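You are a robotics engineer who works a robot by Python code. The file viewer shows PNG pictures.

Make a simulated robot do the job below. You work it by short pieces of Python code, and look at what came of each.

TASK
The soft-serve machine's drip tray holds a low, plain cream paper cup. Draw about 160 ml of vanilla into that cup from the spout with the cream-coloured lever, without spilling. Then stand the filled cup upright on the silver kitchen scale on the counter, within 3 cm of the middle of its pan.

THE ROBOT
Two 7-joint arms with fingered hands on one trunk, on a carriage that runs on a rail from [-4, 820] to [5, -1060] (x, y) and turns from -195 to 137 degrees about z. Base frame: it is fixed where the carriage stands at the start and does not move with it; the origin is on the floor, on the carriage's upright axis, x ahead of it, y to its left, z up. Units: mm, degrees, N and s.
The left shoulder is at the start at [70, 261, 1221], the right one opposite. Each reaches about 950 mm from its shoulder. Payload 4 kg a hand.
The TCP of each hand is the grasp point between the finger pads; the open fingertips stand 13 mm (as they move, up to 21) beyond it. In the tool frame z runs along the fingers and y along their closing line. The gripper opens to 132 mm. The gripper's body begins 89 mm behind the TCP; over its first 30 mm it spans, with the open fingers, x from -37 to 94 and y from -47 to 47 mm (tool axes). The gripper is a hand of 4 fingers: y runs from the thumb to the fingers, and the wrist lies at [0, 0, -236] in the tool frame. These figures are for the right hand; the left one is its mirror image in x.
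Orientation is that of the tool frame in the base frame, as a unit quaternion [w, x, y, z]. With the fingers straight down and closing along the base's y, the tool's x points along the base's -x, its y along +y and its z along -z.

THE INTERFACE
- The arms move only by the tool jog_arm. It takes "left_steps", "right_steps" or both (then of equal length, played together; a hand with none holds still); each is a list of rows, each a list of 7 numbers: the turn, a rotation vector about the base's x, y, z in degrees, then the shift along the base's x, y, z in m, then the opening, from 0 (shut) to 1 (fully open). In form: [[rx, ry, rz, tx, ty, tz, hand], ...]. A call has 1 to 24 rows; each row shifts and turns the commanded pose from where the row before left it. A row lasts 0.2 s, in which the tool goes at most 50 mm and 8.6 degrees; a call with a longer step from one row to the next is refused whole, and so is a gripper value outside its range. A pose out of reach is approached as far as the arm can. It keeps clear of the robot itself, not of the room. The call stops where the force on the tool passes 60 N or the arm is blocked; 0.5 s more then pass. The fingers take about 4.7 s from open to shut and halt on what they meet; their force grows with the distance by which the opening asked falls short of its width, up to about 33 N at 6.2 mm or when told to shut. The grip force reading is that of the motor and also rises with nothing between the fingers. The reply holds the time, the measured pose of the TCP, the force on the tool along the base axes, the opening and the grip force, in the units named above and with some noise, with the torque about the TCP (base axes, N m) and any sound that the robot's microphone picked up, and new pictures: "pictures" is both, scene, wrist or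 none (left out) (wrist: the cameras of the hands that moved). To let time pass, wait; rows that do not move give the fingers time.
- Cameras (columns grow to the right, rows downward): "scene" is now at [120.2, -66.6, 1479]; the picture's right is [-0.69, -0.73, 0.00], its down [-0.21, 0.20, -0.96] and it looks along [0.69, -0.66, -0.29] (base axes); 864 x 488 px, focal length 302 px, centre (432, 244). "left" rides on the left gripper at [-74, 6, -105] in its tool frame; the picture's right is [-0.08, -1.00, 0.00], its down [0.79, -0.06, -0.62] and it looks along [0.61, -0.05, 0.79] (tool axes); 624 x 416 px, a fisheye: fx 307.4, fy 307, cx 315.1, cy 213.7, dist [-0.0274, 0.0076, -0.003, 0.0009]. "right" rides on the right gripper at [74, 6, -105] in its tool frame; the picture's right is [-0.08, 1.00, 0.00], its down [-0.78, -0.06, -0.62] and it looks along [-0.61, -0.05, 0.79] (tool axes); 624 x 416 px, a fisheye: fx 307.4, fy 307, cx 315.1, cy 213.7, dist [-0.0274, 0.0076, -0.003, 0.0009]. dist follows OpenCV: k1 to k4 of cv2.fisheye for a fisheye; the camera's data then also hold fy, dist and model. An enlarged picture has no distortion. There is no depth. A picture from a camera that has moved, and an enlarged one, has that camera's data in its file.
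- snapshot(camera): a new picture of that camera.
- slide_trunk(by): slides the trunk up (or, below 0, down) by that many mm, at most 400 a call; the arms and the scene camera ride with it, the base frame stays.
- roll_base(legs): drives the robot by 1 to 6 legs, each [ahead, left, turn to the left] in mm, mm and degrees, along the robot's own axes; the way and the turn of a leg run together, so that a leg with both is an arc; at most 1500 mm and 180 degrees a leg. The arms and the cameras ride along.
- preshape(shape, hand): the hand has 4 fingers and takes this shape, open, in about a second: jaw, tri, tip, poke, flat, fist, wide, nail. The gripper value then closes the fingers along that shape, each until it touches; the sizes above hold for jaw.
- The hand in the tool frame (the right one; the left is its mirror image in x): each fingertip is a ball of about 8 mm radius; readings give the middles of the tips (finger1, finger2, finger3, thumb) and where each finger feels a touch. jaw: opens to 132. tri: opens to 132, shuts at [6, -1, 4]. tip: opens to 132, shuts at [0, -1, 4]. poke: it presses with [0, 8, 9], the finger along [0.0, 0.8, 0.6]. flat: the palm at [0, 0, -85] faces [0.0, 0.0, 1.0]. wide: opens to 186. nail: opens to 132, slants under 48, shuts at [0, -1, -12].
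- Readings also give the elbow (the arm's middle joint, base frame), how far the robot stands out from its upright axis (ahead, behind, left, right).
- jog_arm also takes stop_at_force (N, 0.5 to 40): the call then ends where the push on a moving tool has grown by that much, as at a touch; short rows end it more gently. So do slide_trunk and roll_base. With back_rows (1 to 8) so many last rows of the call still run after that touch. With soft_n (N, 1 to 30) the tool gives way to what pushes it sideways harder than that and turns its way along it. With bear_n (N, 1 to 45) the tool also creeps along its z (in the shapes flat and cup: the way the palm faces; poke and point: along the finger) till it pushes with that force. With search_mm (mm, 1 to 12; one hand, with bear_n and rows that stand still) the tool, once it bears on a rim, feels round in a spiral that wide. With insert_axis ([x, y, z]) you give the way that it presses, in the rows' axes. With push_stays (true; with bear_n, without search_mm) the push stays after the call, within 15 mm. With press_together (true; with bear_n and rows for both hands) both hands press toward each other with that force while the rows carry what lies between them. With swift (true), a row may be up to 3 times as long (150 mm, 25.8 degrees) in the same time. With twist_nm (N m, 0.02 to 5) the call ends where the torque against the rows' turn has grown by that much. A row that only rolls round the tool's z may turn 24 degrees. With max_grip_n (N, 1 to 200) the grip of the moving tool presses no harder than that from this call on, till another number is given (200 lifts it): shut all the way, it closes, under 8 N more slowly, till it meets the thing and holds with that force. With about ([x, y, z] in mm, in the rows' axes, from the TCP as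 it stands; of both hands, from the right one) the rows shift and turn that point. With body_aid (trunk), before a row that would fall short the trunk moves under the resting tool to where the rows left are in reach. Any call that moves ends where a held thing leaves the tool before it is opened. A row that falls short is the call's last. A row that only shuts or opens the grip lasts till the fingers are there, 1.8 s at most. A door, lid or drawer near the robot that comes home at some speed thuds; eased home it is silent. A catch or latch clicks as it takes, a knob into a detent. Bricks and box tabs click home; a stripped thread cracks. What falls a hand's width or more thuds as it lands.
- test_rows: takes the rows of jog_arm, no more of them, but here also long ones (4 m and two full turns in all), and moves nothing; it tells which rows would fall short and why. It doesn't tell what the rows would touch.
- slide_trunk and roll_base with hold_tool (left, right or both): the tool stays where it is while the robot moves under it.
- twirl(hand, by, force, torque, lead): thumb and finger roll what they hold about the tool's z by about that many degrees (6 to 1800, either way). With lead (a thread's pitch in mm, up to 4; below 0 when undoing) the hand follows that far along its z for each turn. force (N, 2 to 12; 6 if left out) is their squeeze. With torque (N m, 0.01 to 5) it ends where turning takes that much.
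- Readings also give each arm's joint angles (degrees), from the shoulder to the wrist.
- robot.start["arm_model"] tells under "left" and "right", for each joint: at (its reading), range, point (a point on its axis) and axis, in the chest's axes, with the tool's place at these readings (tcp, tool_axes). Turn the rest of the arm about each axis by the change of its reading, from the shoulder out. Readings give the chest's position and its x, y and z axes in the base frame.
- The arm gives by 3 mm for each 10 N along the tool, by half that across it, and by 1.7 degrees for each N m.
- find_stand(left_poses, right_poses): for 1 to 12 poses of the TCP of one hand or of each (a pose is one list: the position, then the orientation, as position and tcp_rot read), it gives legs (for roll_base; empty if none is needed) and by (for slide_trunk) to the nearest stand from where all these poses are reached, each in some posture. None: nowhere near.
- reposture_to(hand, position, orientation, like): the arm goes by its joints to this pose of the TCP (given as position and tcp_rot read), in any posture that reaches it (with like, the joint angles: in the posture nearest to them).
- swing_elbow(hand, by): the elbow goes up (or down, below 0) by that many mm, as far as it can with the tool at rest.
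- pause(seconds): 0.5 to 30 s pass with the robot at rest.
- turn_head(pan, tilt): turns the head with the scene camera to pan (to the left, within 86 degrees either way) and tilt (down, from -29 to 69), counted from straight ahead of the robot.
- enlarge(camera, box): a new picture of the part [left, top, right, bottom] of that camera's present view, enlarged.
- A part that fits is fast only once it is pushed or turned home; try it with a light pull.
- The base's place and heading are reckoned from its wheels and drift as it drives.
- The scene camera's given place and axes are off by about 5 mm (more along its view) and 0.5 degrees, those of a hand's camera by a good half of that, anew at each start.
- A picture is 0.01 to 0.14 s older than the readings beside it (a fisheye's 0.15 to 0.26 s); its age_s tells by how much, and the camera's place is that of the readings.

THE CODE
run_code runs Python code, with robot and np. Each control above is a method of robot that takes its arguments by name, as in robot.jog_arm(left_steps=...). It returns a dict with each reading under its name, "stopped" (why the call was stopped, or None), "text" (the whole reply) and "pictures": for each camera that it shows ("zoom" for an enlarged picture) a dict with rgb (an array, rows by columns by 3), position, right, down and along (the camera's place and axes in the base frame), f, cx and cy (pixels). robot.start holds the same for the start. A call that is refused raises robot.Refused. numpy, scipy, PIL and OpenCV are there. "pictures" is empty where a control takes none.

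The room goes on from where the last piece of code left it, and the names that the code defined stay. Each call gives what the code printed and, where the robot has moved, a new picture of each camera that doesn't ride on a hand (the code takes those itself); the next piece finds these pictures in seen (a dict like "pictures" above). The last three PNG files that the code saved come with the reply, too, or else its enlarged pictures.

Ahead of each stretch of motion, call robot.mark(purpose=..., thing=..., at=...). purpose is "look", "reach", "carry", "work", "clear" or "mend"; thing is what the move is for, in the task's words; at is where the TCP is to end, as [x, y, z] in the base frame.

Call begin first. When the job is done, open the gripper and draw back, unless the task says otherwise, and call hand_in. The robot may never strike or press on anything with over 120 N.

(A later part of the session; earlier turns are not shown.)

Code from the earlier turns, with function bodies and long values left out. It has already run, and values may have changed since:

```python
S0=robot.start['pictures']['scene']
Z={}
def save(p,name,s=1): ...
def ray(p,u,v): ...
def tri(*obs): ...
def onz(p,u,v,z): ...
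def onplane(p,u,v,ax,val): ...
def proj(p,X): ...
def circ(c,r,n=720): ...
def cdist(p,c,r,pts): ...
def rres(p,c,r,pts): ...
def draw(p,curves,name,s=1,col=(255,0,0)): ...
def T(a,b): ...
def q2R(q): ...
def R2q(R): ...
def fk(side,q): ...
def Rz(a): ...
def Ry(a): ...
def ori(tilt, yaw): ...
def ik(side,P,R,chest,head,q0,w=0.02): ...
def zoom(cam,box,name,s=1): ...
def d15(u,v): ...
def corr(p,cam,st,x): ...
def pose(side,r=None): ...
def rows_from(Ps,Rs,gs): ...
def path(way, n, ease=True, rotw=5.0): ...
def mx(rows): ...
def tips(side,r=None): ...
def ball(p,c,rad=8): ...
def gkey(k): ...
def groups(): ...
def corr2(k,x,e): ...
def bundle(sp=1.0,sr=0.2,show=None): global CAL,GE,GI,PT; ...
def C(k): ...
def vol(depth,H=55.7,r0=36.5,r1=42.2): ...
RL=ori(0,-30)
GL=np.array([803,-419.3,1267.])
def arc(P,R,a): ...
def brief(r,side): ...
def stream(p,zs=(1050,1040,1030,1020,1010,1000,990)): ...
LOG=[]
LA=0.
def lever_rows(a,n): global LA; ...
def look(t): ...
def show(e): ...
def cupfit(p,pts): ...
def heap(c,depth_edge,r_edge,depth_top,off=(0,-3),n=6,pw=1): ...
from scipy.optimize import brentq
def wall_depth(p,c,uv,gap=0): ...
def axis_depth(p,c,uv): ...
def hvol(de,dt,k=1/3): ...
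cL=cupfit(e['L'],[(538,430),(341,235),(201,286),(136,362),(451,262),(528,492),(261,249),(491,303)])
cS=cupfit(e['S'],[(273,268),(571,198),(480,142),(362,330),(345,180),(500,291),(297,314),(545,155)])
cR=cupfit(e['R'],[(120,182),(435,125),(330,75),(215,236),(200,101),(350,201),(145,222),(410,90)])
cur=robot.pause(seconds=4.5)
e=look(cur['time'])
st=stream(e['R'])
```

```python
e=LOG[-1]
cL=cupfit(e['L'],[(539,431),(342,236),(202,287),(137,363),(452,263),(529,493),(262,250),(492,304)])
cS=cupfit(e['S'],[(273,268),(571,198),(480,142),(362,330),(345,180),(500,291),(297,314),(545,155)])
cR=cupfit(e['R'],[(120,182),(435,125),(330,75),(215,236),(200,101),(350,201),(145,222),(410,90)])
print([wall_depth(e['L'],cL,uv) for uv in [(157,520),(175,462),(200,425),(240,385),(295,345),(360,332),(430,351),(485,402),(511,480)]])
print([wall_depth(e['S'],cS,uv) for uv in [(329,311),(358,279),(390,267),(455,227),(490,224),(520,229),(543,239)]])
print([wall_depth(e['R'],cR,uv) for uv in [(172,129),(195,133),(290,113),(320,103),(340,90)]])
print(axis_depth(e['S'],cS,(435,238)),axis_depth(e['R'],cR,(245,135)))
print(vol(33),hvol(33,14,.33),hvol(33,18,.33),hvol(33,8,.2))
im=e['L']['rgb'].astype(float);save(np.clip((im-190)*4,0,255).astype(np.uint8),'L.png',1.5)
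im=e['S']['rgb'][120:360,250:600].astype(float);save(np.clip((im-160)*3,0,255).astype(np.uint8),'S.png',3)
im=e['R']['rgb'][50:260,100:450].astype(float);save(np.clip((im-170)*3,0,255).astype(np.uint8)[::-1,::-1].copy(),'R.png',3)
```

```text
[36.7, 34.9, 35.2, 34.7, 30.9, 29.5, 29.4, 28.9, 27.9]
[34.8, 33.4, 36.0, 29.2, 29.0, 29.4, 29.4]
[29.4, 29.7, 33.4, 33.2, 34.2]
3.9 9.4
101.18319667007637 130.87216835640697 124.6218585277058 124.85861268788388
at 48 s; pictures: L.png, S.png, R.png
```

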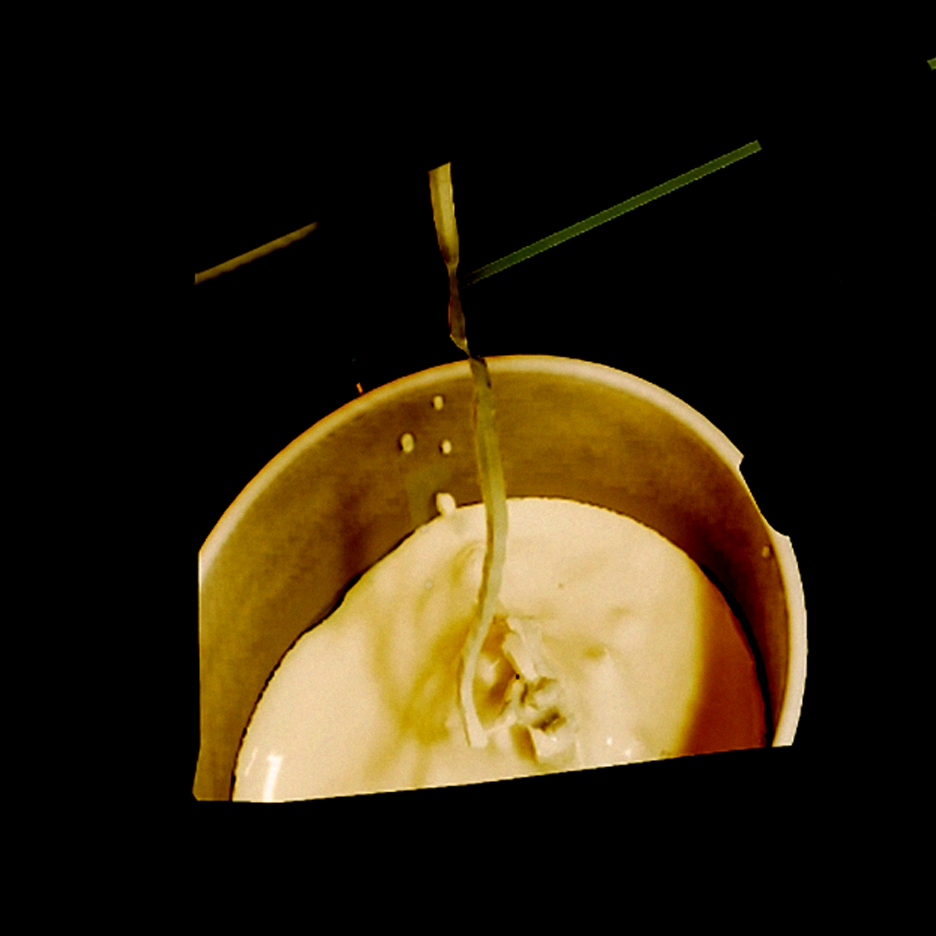

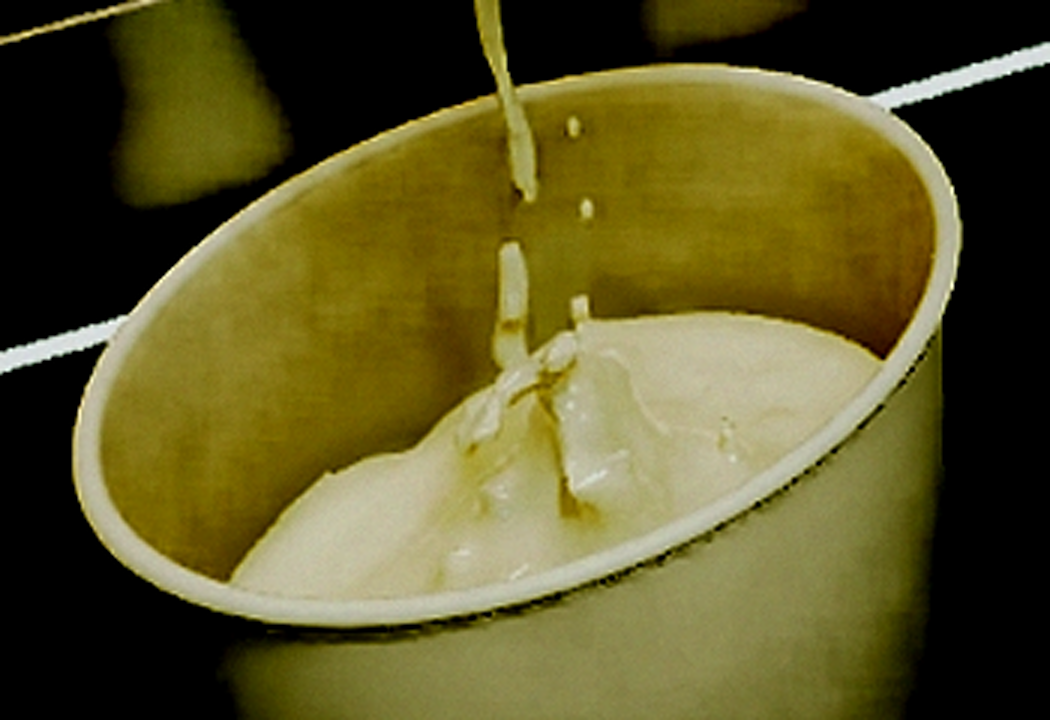

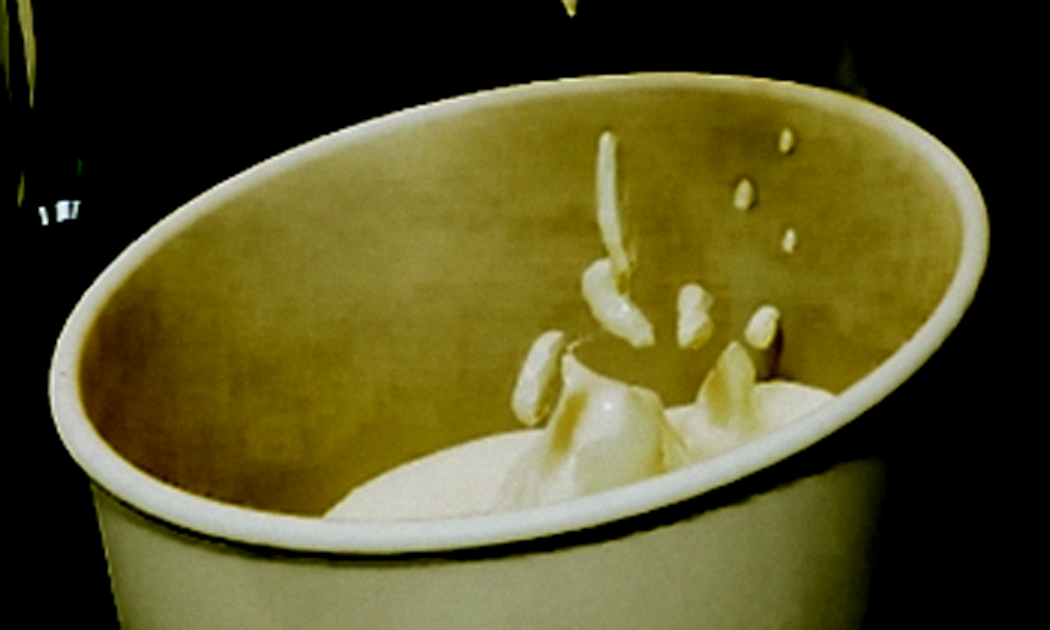

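```python
cur=robot.pause(seconds=3.0);print(cur['time'])
rem=55.6-cur['time']-0.2
if rem>=0.5: cur=robot.pause(seconds=float(rem));print(cur['time'])
robot.mark(purpose='work',thing='cream-coloured lever',at=arc(GL,RL,-6)[0].tolist())
cur=robot.jog_arm(left_steps=lever_rows(-6,4));brief(cur,'left')
cur=robot.pause(seconds=1.0);brief(cur,'left')
e={'t':cur['time']}
e['R']=robot.enlarge(camera='right',box=[330,75,435,180])['pictures']['zoom']
e['L']=robot.enlarge(camera='left',box=[222,300,302,380])['pictures']['zoom']
e['S']=robot.enlarge(camera='scene',box=[258,338,330,398])['pictures']['zoom']
LOG.append(e);print(stream(e['R']));show(e)
```

```text
54.4
55.5
t 56.9 None P [816.6, -427.7, 1271.4] F [3.8, -9.5, -6.2] M [0.17, -0.31, 0.16] open 3.0 grip 24.8 {'left_touch': [[-20.4, 1.6, -12.4], None, [24.5, 6.5, -4.3], [-0.2, -8.0, -6.9]]}
t 58.0 None P [816.5, -427.9, 1271.7] F [2.2, -9.5, -6.6] M [0.08, -0.35, 0.16] open 1.8 grip 24.9 {'left_mean force': [2.89, -9.51, -7.12], 'left_touch': [[-21.4, 2.0, -11.8], None, [24.1, 7.4, -5.2], [0.0, -6.7, -5.4]], 'right_mean force': [0.09, 0.18, -0.02]}
[(1050, 0.0, 0.0), (1040, 0.0, 0.0), (1030, 0.0, 0.0), (1020, 0.0, 0.0), (1010, 0.0, 0.0), (1000, 0.0, 0.0), (990, 0.0, 0.0)]
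at 58 s; pictures: scene, R.png, L.png, S.png
```

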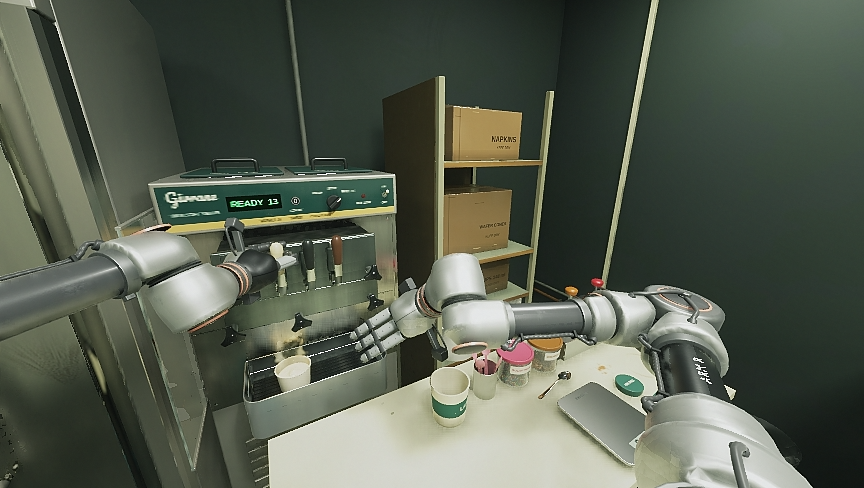

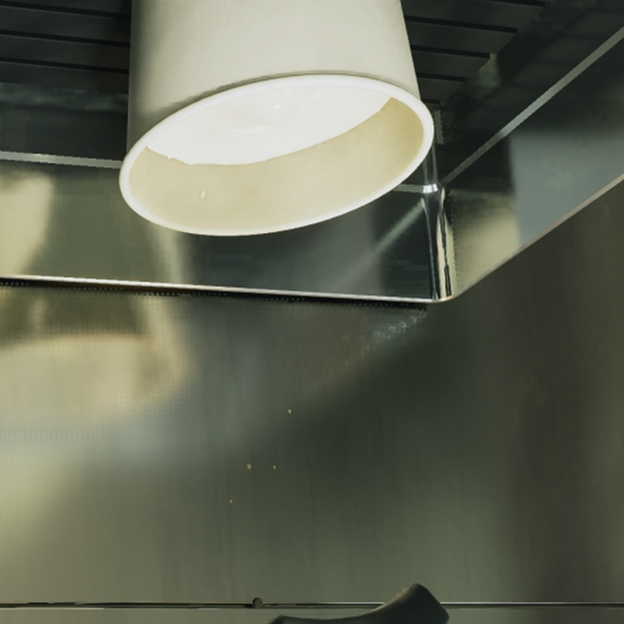

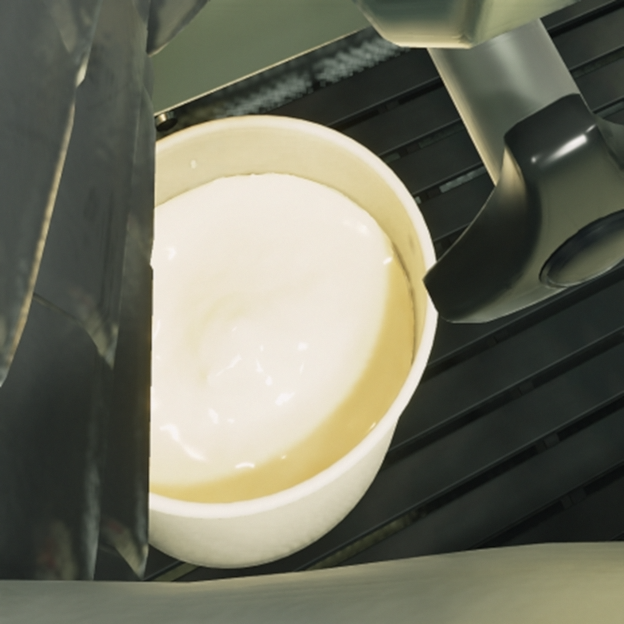

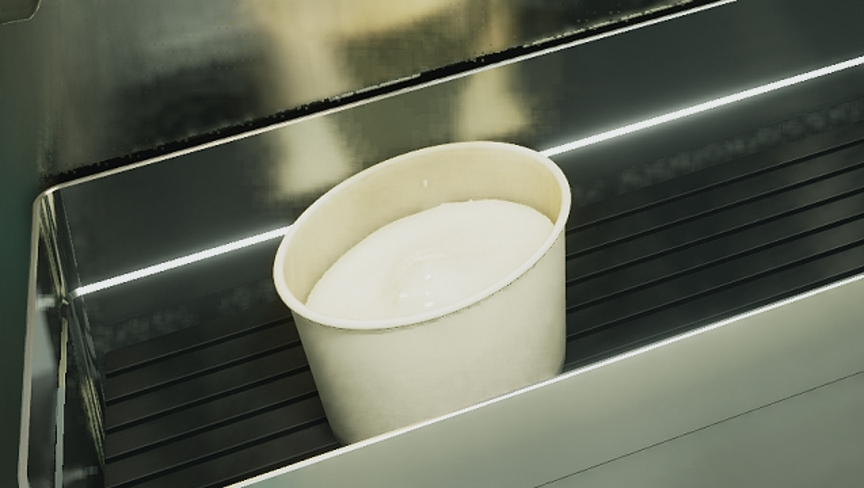

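```python
e=LOG[-1]
cL=cupfit(e['L'],[(258,115),(160,139),(350,139),(415,205),(437,320),(400,412),(320,487),(220,518),(152,511)])
print(cL)
print([wall_depth(e['L'],cL,uv) for uv in [(158,205),(210,181),(270,174),(330,187),(380,225)]])
dS=[wall_depth(e['S'],cS,uv) for uv in [(312,290),(335,262),(370,235),(420,212),(490,200),(525,206),(548,219)]];print(dS)
dR=[wall_depth(e['R'],cR,uv) for uv in [(150,150),(210,164),(260,162),(310,147),(350,129),(385,104)]];print(dR)
print(vol(np.mean(dS)),vol(np.mean(dR)))
draw(e['S'],[circ(cS,45.4,80),circ(cS-[0,0,21],40.05,80)],'S.png',1.5)
draw(e['R'],[circ(cR,45.4,80),circ(cR-[0,0,21],40.05,80)],'R.png',1.5)
L5=robot.snapshot(camera='left')['pictures']['left'];save(L5,'L5.png',2)
```

```text
[ 912.50010112 -417.96981928  921.70416231]
[20.9, 20.6, 20.3, 18.9, 17.9]
[22.1, 21.6, 20.9, 20.4, 19.7, 19.7, 19.9]
[19.6, 20.1, 19.9, 20.8, 21.0, 20.8]
161.7661201908784 163.01721566993578
at 58 s; pictures: S.png, R.png, L5.png
```

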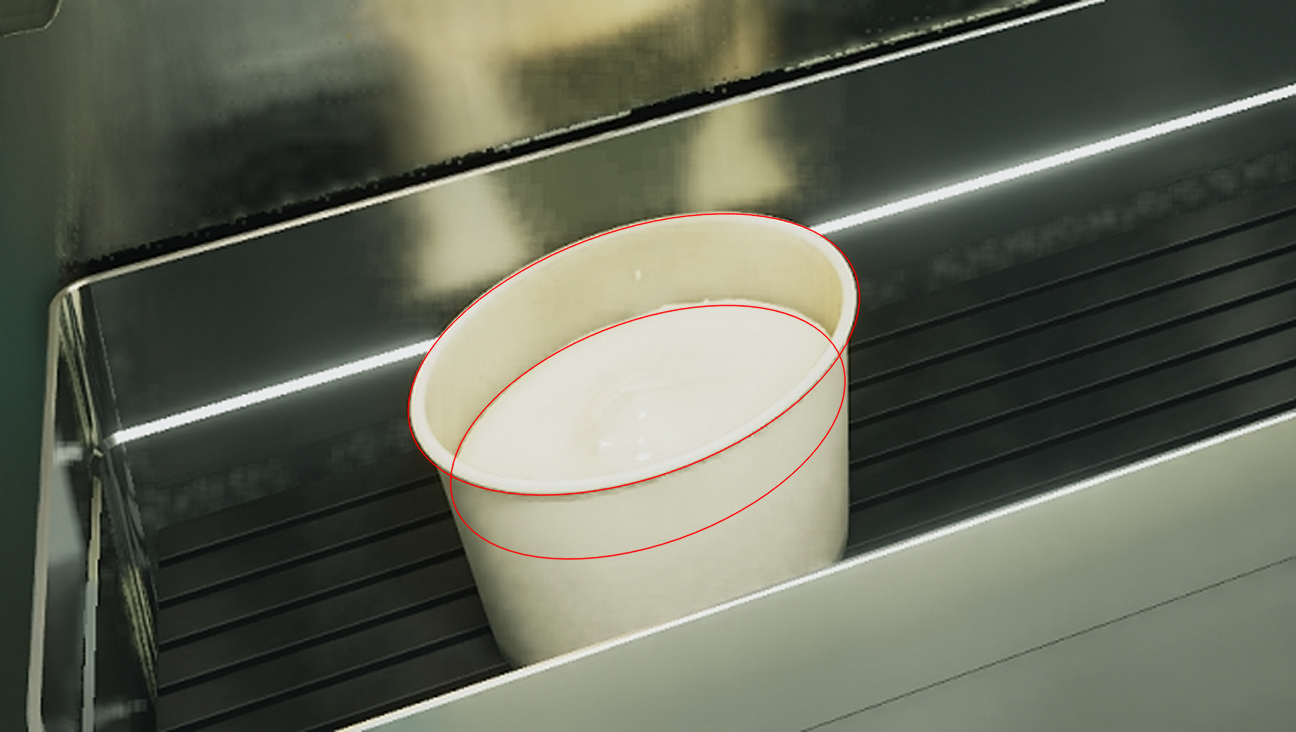

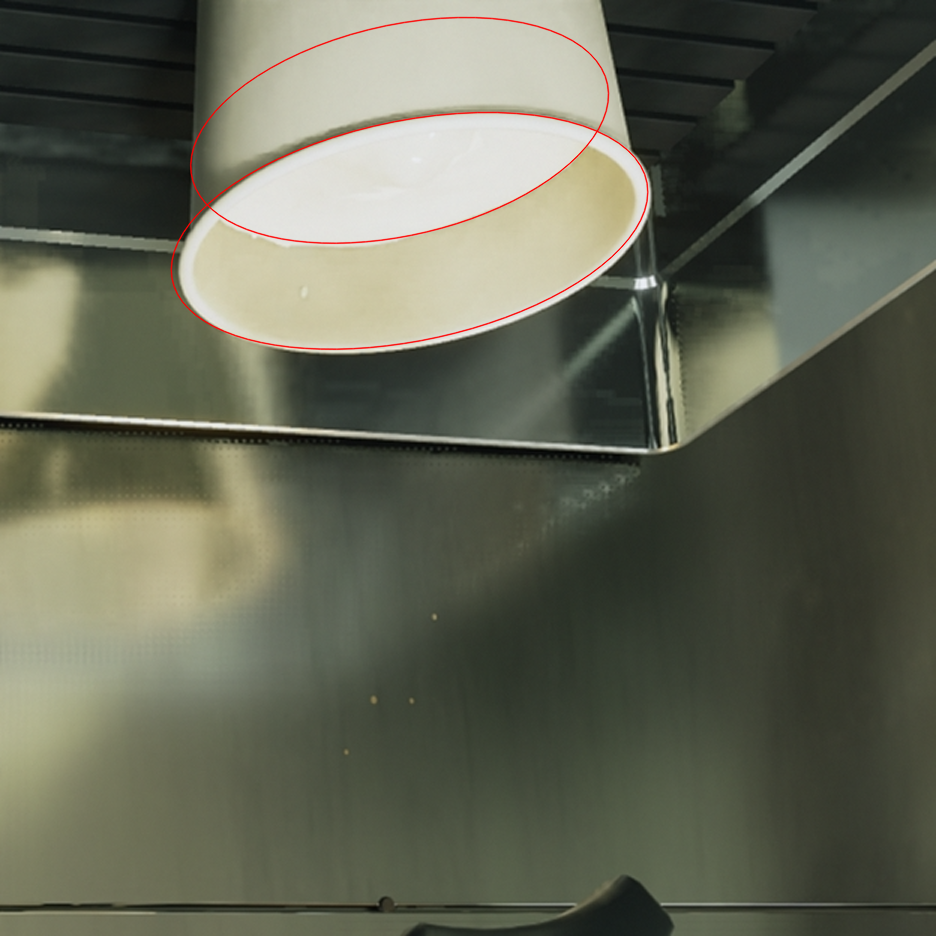

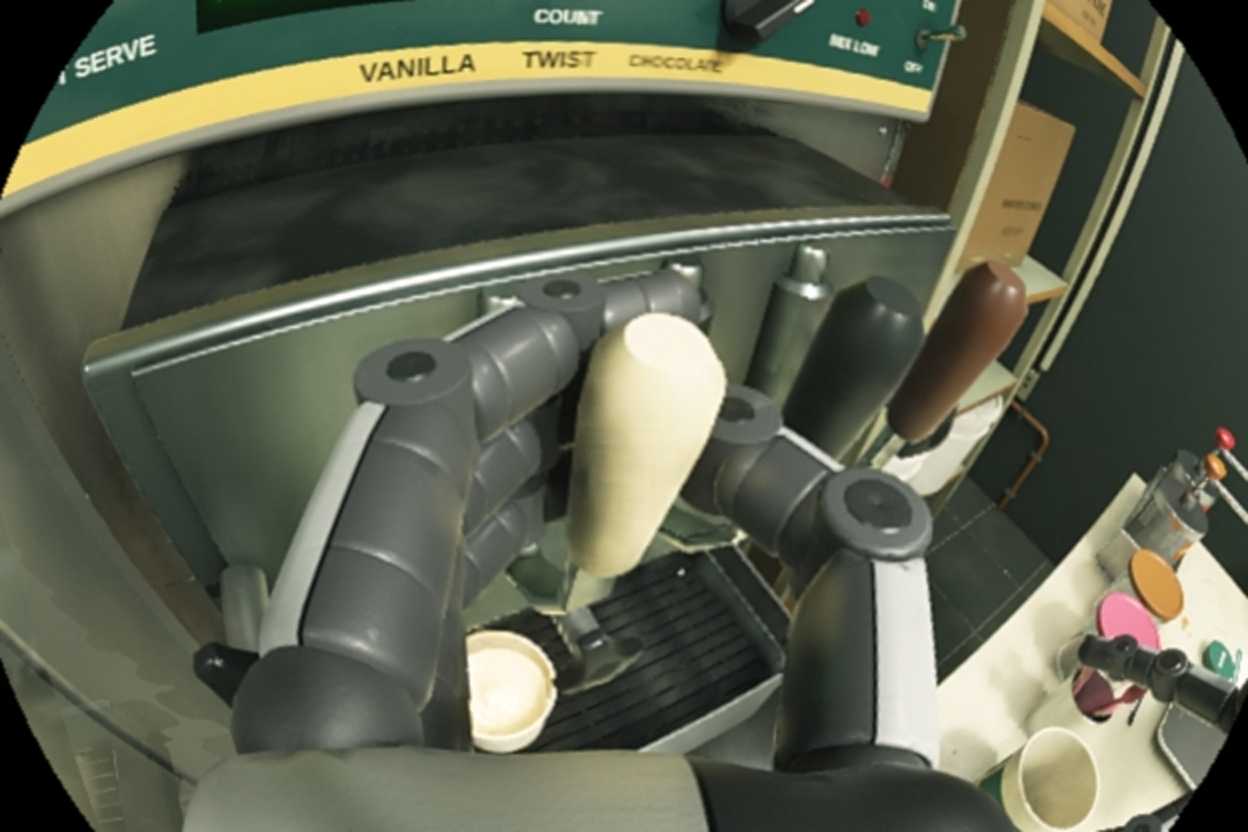

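```python
Pc,Rc=arc(GL,RL,LA)
restL=np.array([640,-270,1300.]);RrestL=ori(12,-25)
rl=[[0,0,0,0,0,0,.36]]+path([(Pc,Rc,.36),(Pc-Rc[:,2]*70,Rc,.38),(restL,RrestL,.6)],11)
print(mx(rl),robot.test_rows(left_steps=rl)['text'])
robot.mark(purpose='clear',thing='cream-coloured lever',at=restL.tolist())
cur=robot.jog_arm(left_steps=rl);brief(cur,'left')
zoom('scene',[215,225,375,400],'after',1.5)
zoom('scene',[345,240,520,375],'wrist',1.5)
zoom('right',[330,75,435,180],'Rafter',1.5)
```

```text
(np.float64(1.4), np.float64(26.3)) every row is in reach
left fingertips at the last pose, as now bent (base frame): [[643.0, -277.0, 1324.0], [646.0, -269.0, 1301.0], [641.0, -265.0, 1279.0], [639.0, -280.0, 1301.0]]
t 63.4 None P [640.0, -271.6, 1301.2] F [0.9, 0.1, -0.3] M [-0.03, -0.03, 0.02] open 77.5 grip 0.1 {}
at 63 s; pictures: scene, after.png, wrist.png, Rafter.png
```

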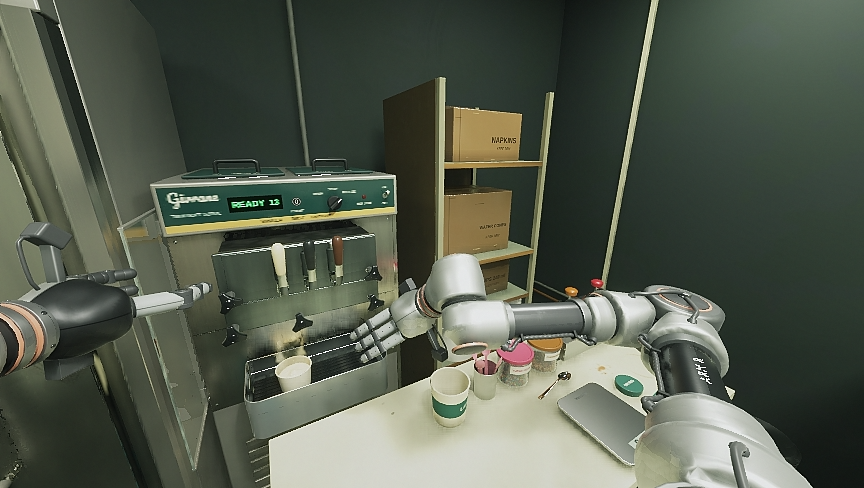

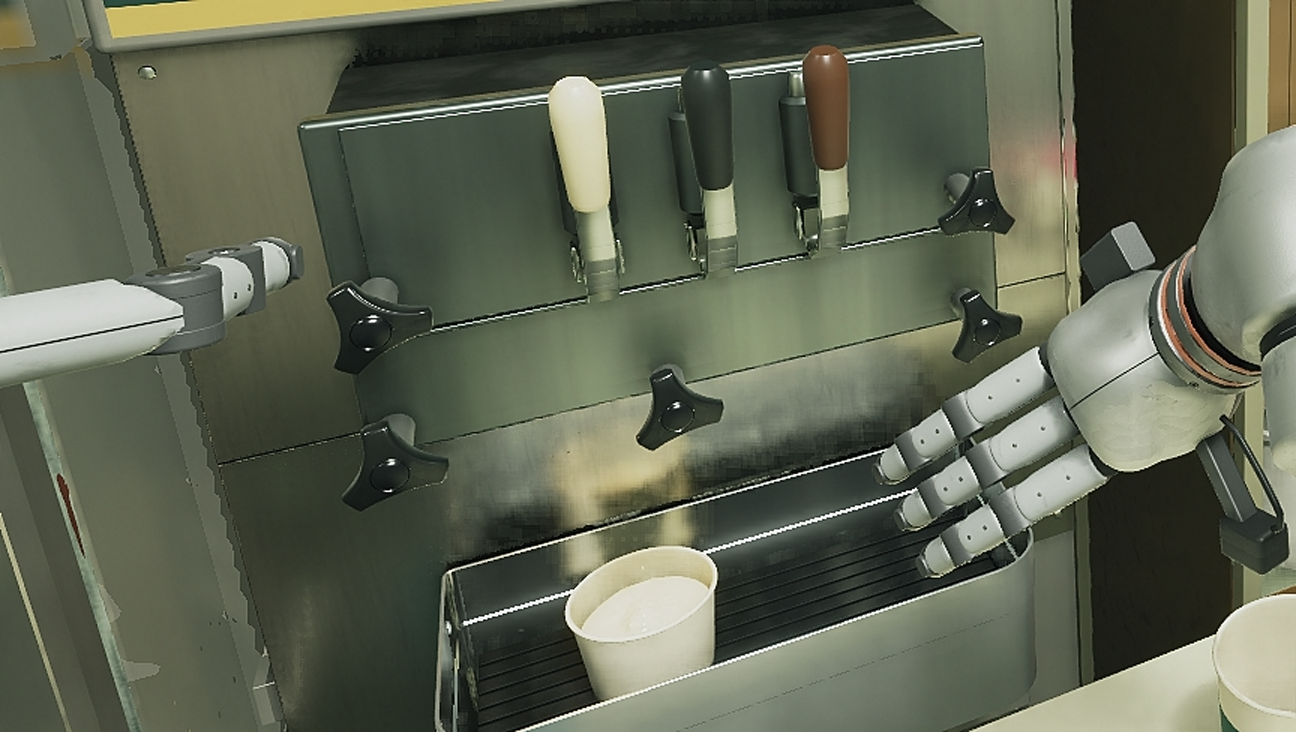

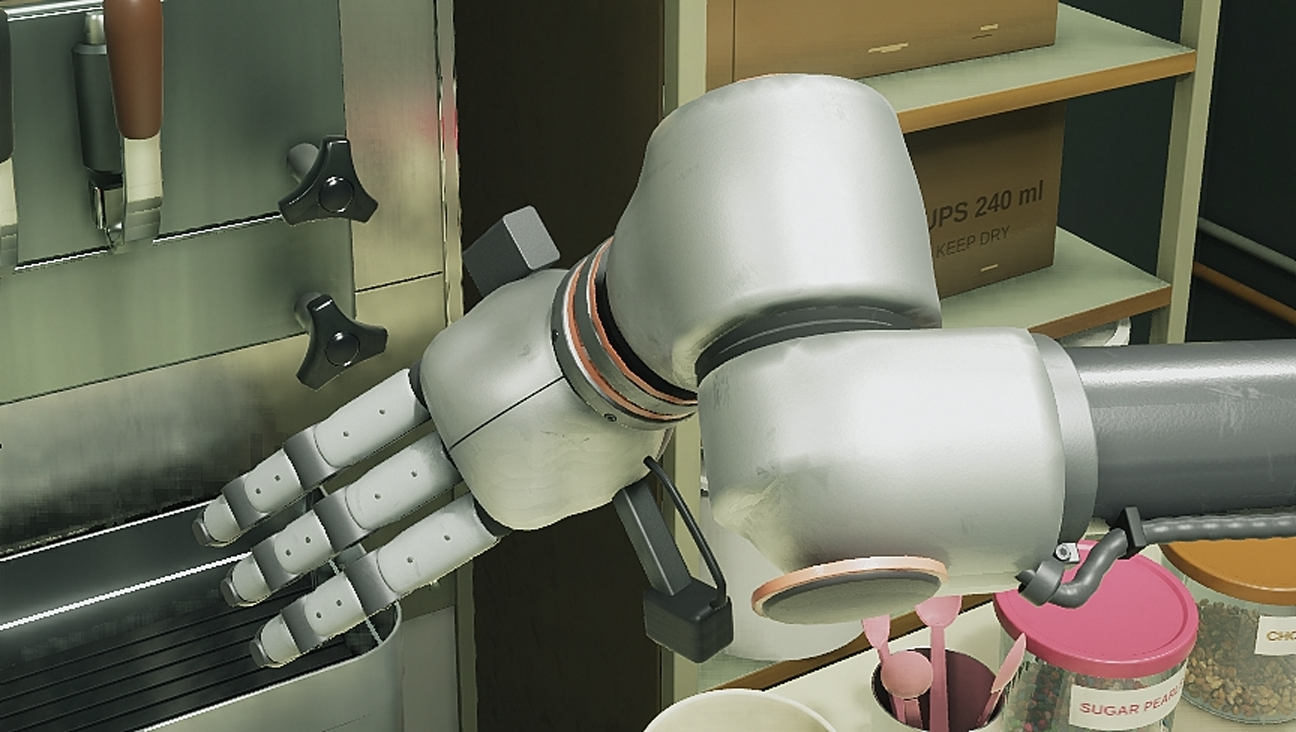

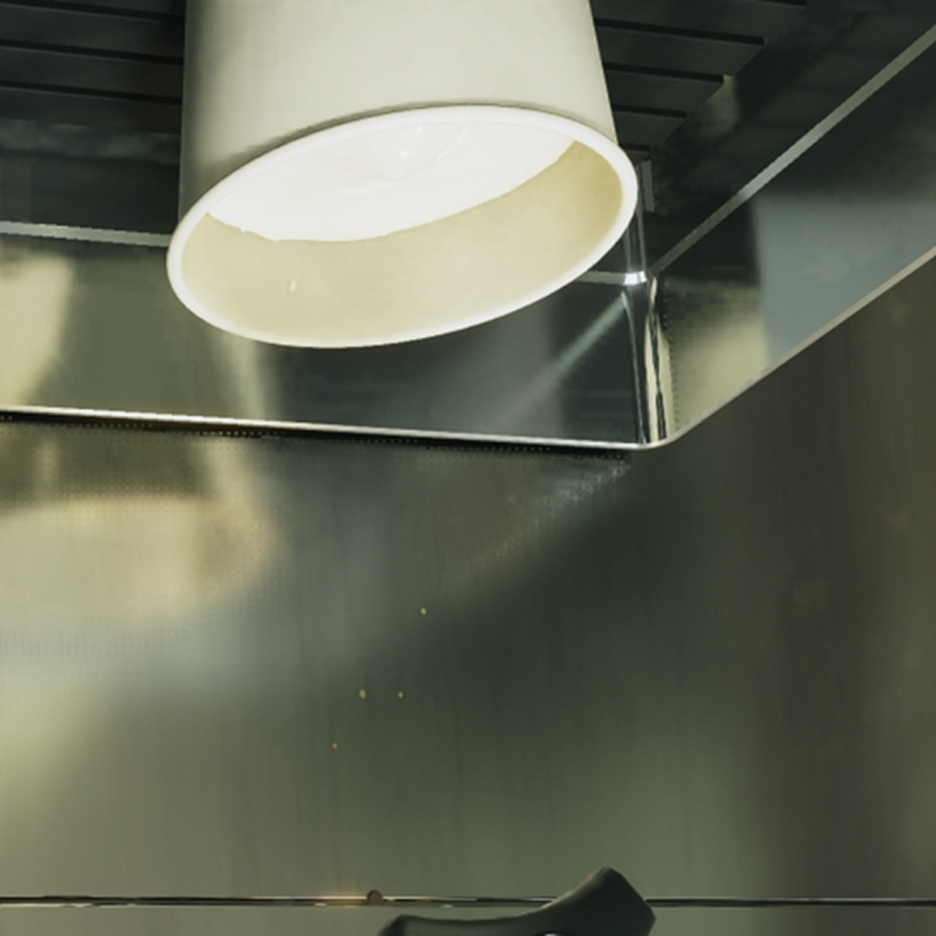

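```python
L6=robot.snapshot(camera='left')['pictures']['left'];save(L6,'L6.png',2)
zoom('scene',[0,215,220,390],'lhand',1.5)
save(S0['rgb'][0:230,0:260],'s0crop.png',4)
```

```text
at 63 s; pictures: L6.png, lhand.png, s0crop.png
```

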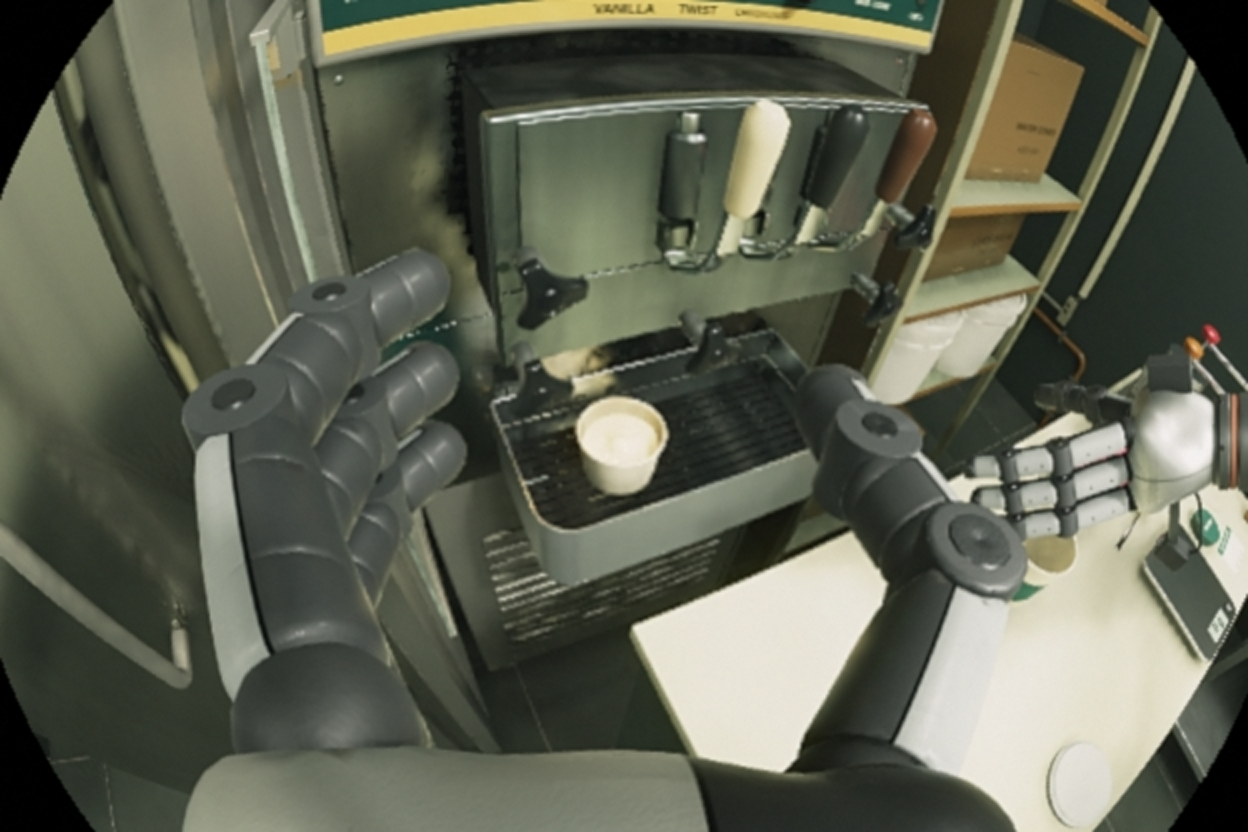

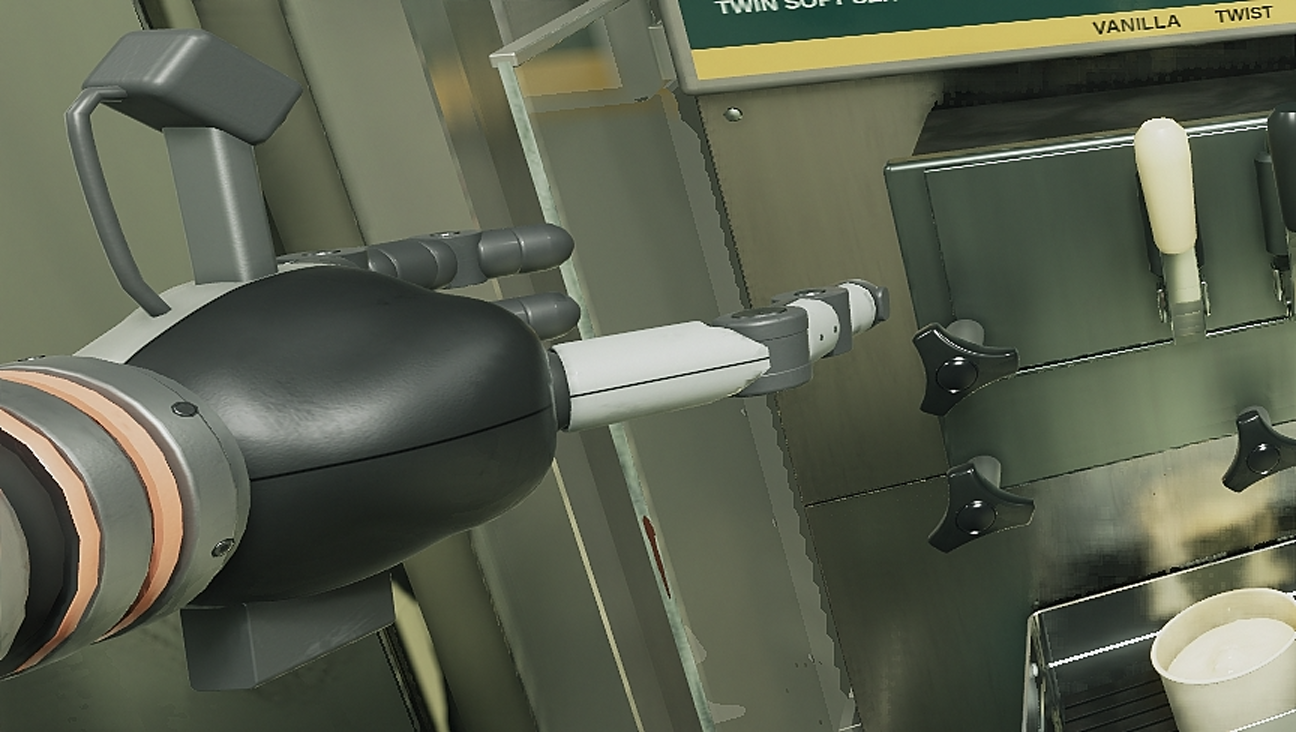

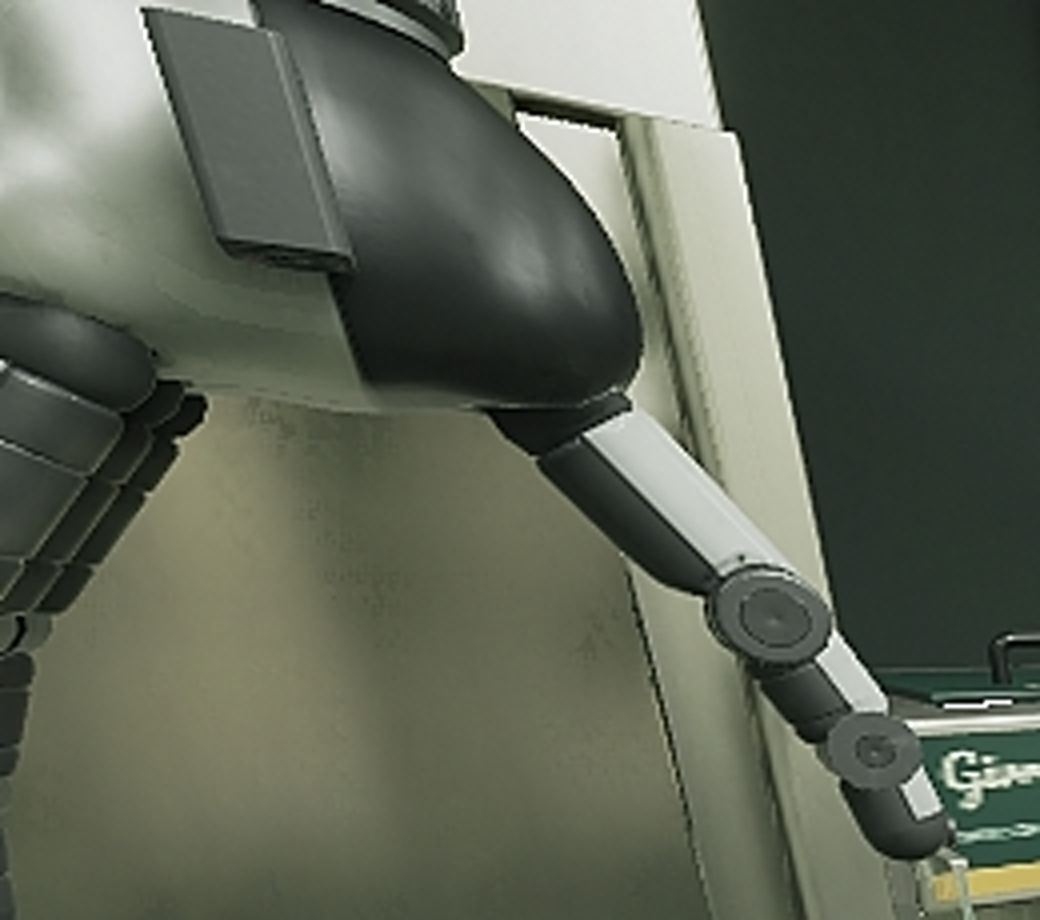

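```python
def intool(p,side,r):
    P,R=pose(side,r);M=np.diag([-1.,1,1]) if side=='left' else np.eye(3);A=M@R.T
    q=dict(p);q.update(position=A@(p['position']-P),right=A@p['right'],down=A@p['down'],along=A@p['along']);return q
vA=intool(S0,'left',robot.start);vB=intool(Z['lhand'],'left',cur);vC=intool(Z['wrist'],'right',cur)
zoom('left',[545,160,624,260],'Lbox',1.5);vD=intool(Z['Lbox'],'right',cur)
q4=lambda u,v:((u+.5)/4-.5,(v+.5)/4-.5)
print('rear +y',tri((vA,*q4(143,10)),(vB,*d15(192,690)),(vC,*d15(502,216))))
print('rear -y',tri((vA,*q4(278,33)),(vB,*d15(256,688)),(vC,*d15(531,206))))
print('front -y',tri((vA,*q4(345,260)),(vB,*d15(395,622))))
print('front +y',tri((vA,*q4(220,240)),(vC,*d15(463,254))))
print('rear +y base',onplane(vC,*d15(531,268),1,7))
for uv in [(430,345),(490,293),(570,268),(612,237),(640,175),(655,130),(745,76)]: print(uv,onplane(vC,*d15(*uv),1,0))
print(vC['position'])
```

```text
rear +y (array([ -56.4,    6.8, -129.5]), [1.8, 2.5, 2.5])
rear -y (array([ -56.4,   -6.2, -129.6]), [1.6, 2.1, 2.0])
front -y (array([ -53.4,   -7.2, -100.5]), [0.7, 0.7])
front +y (array([-58.4,   5.2, -99.2]), [0.8, 0.8])
rear +y base [ -39.     7.  -129.3]
(430, 345) [-42.6   0.  -46.8]
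(490, 293) [-43.1   0.  -93.8]
(570, 268) [ -32.3    0.  -138.3]
(612, 237) [ -31.6    0.  -163.9]
(640, 175) [ -41.3    0.  -189.4]
(655, 130) [ -49.     0.  -205.1]
(745, 76) [ -43.9    0.  -247.5]
[  37.5389244   340.46673933 -552.64990596]
at 63 s; pictures: Lbox.png
```

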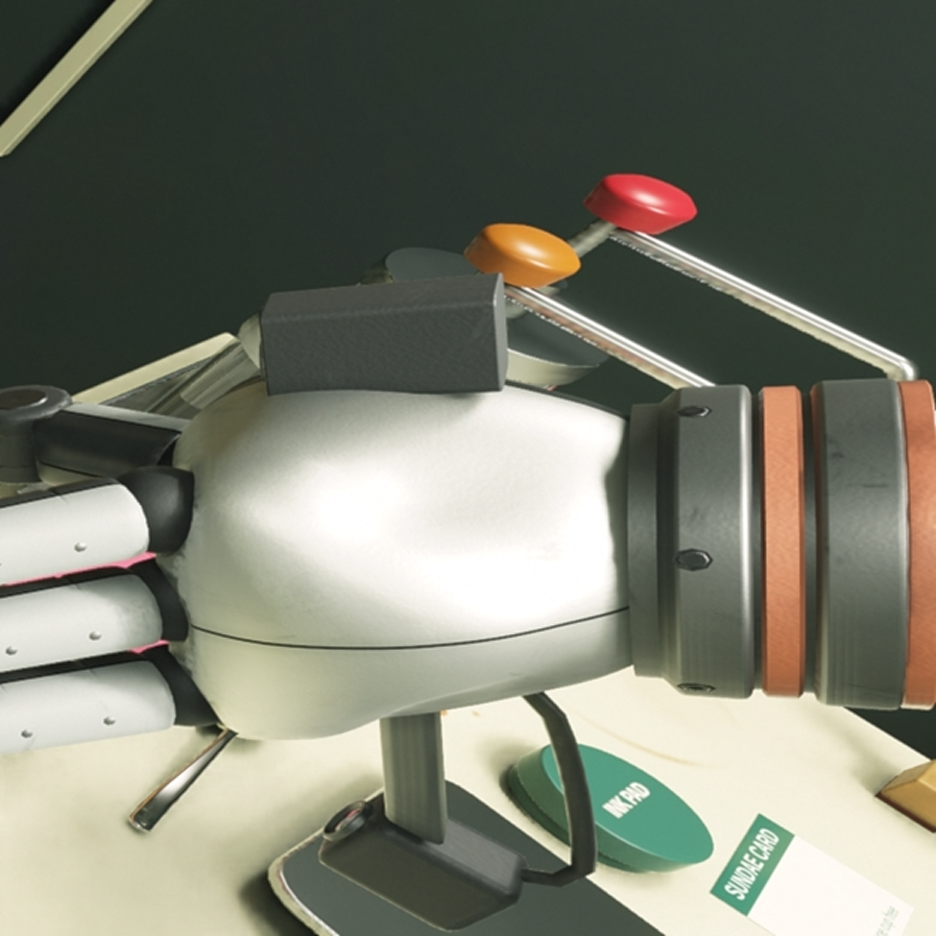

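```python
from scipy.spatial import cKDTree
def seg(a,b,r,n=8): return [np.r_[np.array(a)+(np.array(b)-np.array(a))*t,r] for t in np.linspace(0,1,n)]
def handmodel(w):
    H=[];y=w/2+8
    for x,s_ in [(23,1),(0,1),(-23,1),(0,-1)]:
        p0=[x,s_*33,-90];p1=[x,s_*(y*.3+42),-46];p2=[x,s_*(y*.75+17),-16];p3=[x,s_*y,5]
        H+=seg(p0,p1,11.5)+seg(p1,p2,10.5)+seg(p2,p3,8.5)
    for z,hx,hy in [(-97,27,35),(-110,26,33),(-125,21,25),(-138,17,17)]:
        H+=[[x,y_,z,12] for x in np.linspace(-hx,hx,5) for y_ in np.linspace(-hy,hy,7)]
    H+=seg([0,0,-140],[0,0,-180],32)+[[0,0,-205,45],[0,0,-236,58],[-15,0,-225,42],[65,0,-236,58]]
    H+=seg([-50,0,-104],[-50,0,-126],9)+seg([40,6,-113],[70,6,-113],8)+[[80,y_,-114,17] for y_ in(-2,6,14)]
    return np.array(H,float)
tray=np.array([[x,y,z] for x in(818,821) for y in np.arange(-630,-335,2) for z in np.arange(860,931,2)]+[[x,-307,930] for x in np.arange(850,990,2)]+[[853-34*np.cos(t),-341+34*np.sin(t),930] for t in np.linspace(0,1.57,30)])
kn=[]
for kc,lobes in [((-446.5,1093),[(-443,1123),(-472,1089),(-431,1076)]),((-311,1099),[(-310,1130),(-337,1094),(-295,1080)])]:
    for l in lobes:
        for t in np.linspace(0,.93,12):
            for dy in(-4,0,4):
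                for dz in(-4,0,4):
                    for x in range(825,845,3): kn.append([x,kc[0]+(l[0]-kc[0])*t+dy,kc[1]+(l[1]-kc[1])*t+dz])
    kn+=[[x,kc[0]+9*np.cos(t),kc[1]+9*np.sin(t)] for x in range(820,880,3) for t in np.linspace(0,6.28,12)]
blk=np.array([[x,y,1084] for x in range(877,990,4) for y in range(-560,-300,4)]+[[877,y,z] for z in range(1084,1270,4) for y in range(-560,-300,4)]+[[910+a_,-420+b_,1068] for a_ in range(-16,17,4) for b_ in range(-16,17,4)])
TR=[cKDTree(o) for o in (tray,np.array(kn),blk)]
def clear(P,R,w):
    H=handmodel(w);W=P+H[:,:3]@R.T
    return [round(float((t.query(W)[0]-H[:,3]).min()),1) for t in TR]
CC=np.array([911,-416.5,927.])
for th,yw in [(45,0),(45,-10),(47,-12),(49,-14)]:
    R=ori(th,yw);G=CC+[0,0,-23]-R[:,2]*5
    print(th,yw,G.round(1),'in',np.min([clear(G-R[:,2]*d,R,112) for d in range(0,140,10)],0),'grasp',clear(G,R,82))
    print('   out',[clear(G+np.array(o),R,82) for o in [(-8,3,22),(-24,12,50),(-42,20,76),(-70,24,90),(-110,24,105)]])
# scale
for z in [916,920,924]:
    print(z)
    print(' sc1 far',onz(C('sc1'),*d15(430,187),z),'left',onz(C('sc1'),*d15(520,428),z),onz(C('sc1'),*d15(700,578),z),'right',onz(C('sc1'),*d15(750,260),z),'near',onz(C('sc1'),*d15(870,581),z))
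    print(' cnt0 far',onz(C('cnt0'),444,224,z),'left',onz(C('cnt0'),490,274,z),'right',onz(C('cnt0'),530,228,z),'near',onz(C('cnt0'),581,280,z))
    print(' Rsc far',onz(C('Rsc'),385,583,z),'left',onz(C('Rsc'),390,526,z),'right',onz(C('Rsc'),313,535,z),'near',onz(C('Rsc'),320,476,z))
print(tri((C('sc1'),*d15(761,507)),(C('cnt0'),546,275),(C('Rsc'),344,497)))
```

```text
45 0 [ 907.5 -416.5  907.5] in [10.8  5.6 44.2] grasp [10.8, 21.8, 44.9]
   out [[20.8, 15.3, 34.4], [30.1, 7.6, 27.3], [37.8, -2.7, 40.7], [39.4, 22.1, 55.6], [62.5, 41.0, 75.3]]
45 -10 [ 907.5 -415.9  907.5] in [15.  19.6 43.5] grasp [15.0, 28.8, 44.4]
   out [[27.2, 22.4, 33.7], [34.7, 8.4, 26.7], [42.6, 3.8, 38.8], [40.8, 17.9, 47.7], [58.9, 33.0, 68.2]]
47 -12 [ 907.7 -415.8  907.7] in [18.2 17.3 37.8] grasp [18.2, 24.9, 39.6]
   out [[31.0, 23.0, 29.0], [34.7, 6.0, 22.4], [42.8, 2.3, 35.2], [41.7, 14.1, 44.3], [59.0, 29.7, 65.8]]
49 -14 [ 907.8 -415.7  907.8] in [21.3 11.4 31.9] grasp [21.3, 20.0, 35.0]
   out [[32.2, 21.5, 24.6], [34.7, 4.2, 18.2], [42.9, 1.2, 31.4], [42.7, 10.3, 41.1], [59.1, 26.5, 63.6]]
916
 sc1 far [  495.8 -1016.1   916. ] left [ 407.3 -945.5  916. ] [ 344.7 -945.8  916. ] right [  411.4 -1091.9   916. ] near [ 317.9 -992.4  916. ]
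 cnt0 far [  494.9 -1017.4   916. ] left [ 400.  -943.9  916. ] right [  406.2 -1096.    916. ] near [  315.8 -1014.7   916. ]
 Rsc far [  497.2 -1018.    916. ] left [ 398.3 -940.6  916. ] right [  402.  -1091.5   916. ] near [  317.2 -1007.9   916. ]
920
 sc1 far [  493.2 -1011.8   920. ] left [ 405.3 -941.7  920. ] [ 343.2 -941.9  920. ] right [  409.4 -1087.    920. ] near [ 316.6 -988.3  920. ]
 cnt0 far [  492.2 -1010.6   920. ] left [ 397.9 -937.7  920. ] right [  404.1 -1088.6   920. ] near [  314.4 -1007.9   920. ]
 Rsc far [  496. -1014.   920.] left [ 397.7 -937.2  920. ] right [  401.4 -1087.1   920. ] near [  317.1 -1004.    920. ]
924
 sc1 far [  490.6 -1007.5   924. ] left [ 403.3 -937.9  924. ] [ 341.7 -938.1  924. ] right [  407.4 -1082.2   924. ] near [ 315.3 -984.2  924. ]
 cnt0 far [  489.5 -1003.8   924. ] left [ 395.9 -931.4  924. ] right [  402.1 -1081.3   924. ] near [  313.  -1001.2   924. ]
 Rsc far [  494.8 -1010.1   924. ] left [ 397.1 -933.7  924. ] right [  400.8 -1082.7   924. ] near [  317.1 -1000.1   924. ]
(array([ 348.1, -985. ,  920.8]), [1.1, 0.5, 0.7])
at 63 s; pictures: none, as the robot has not moved
```

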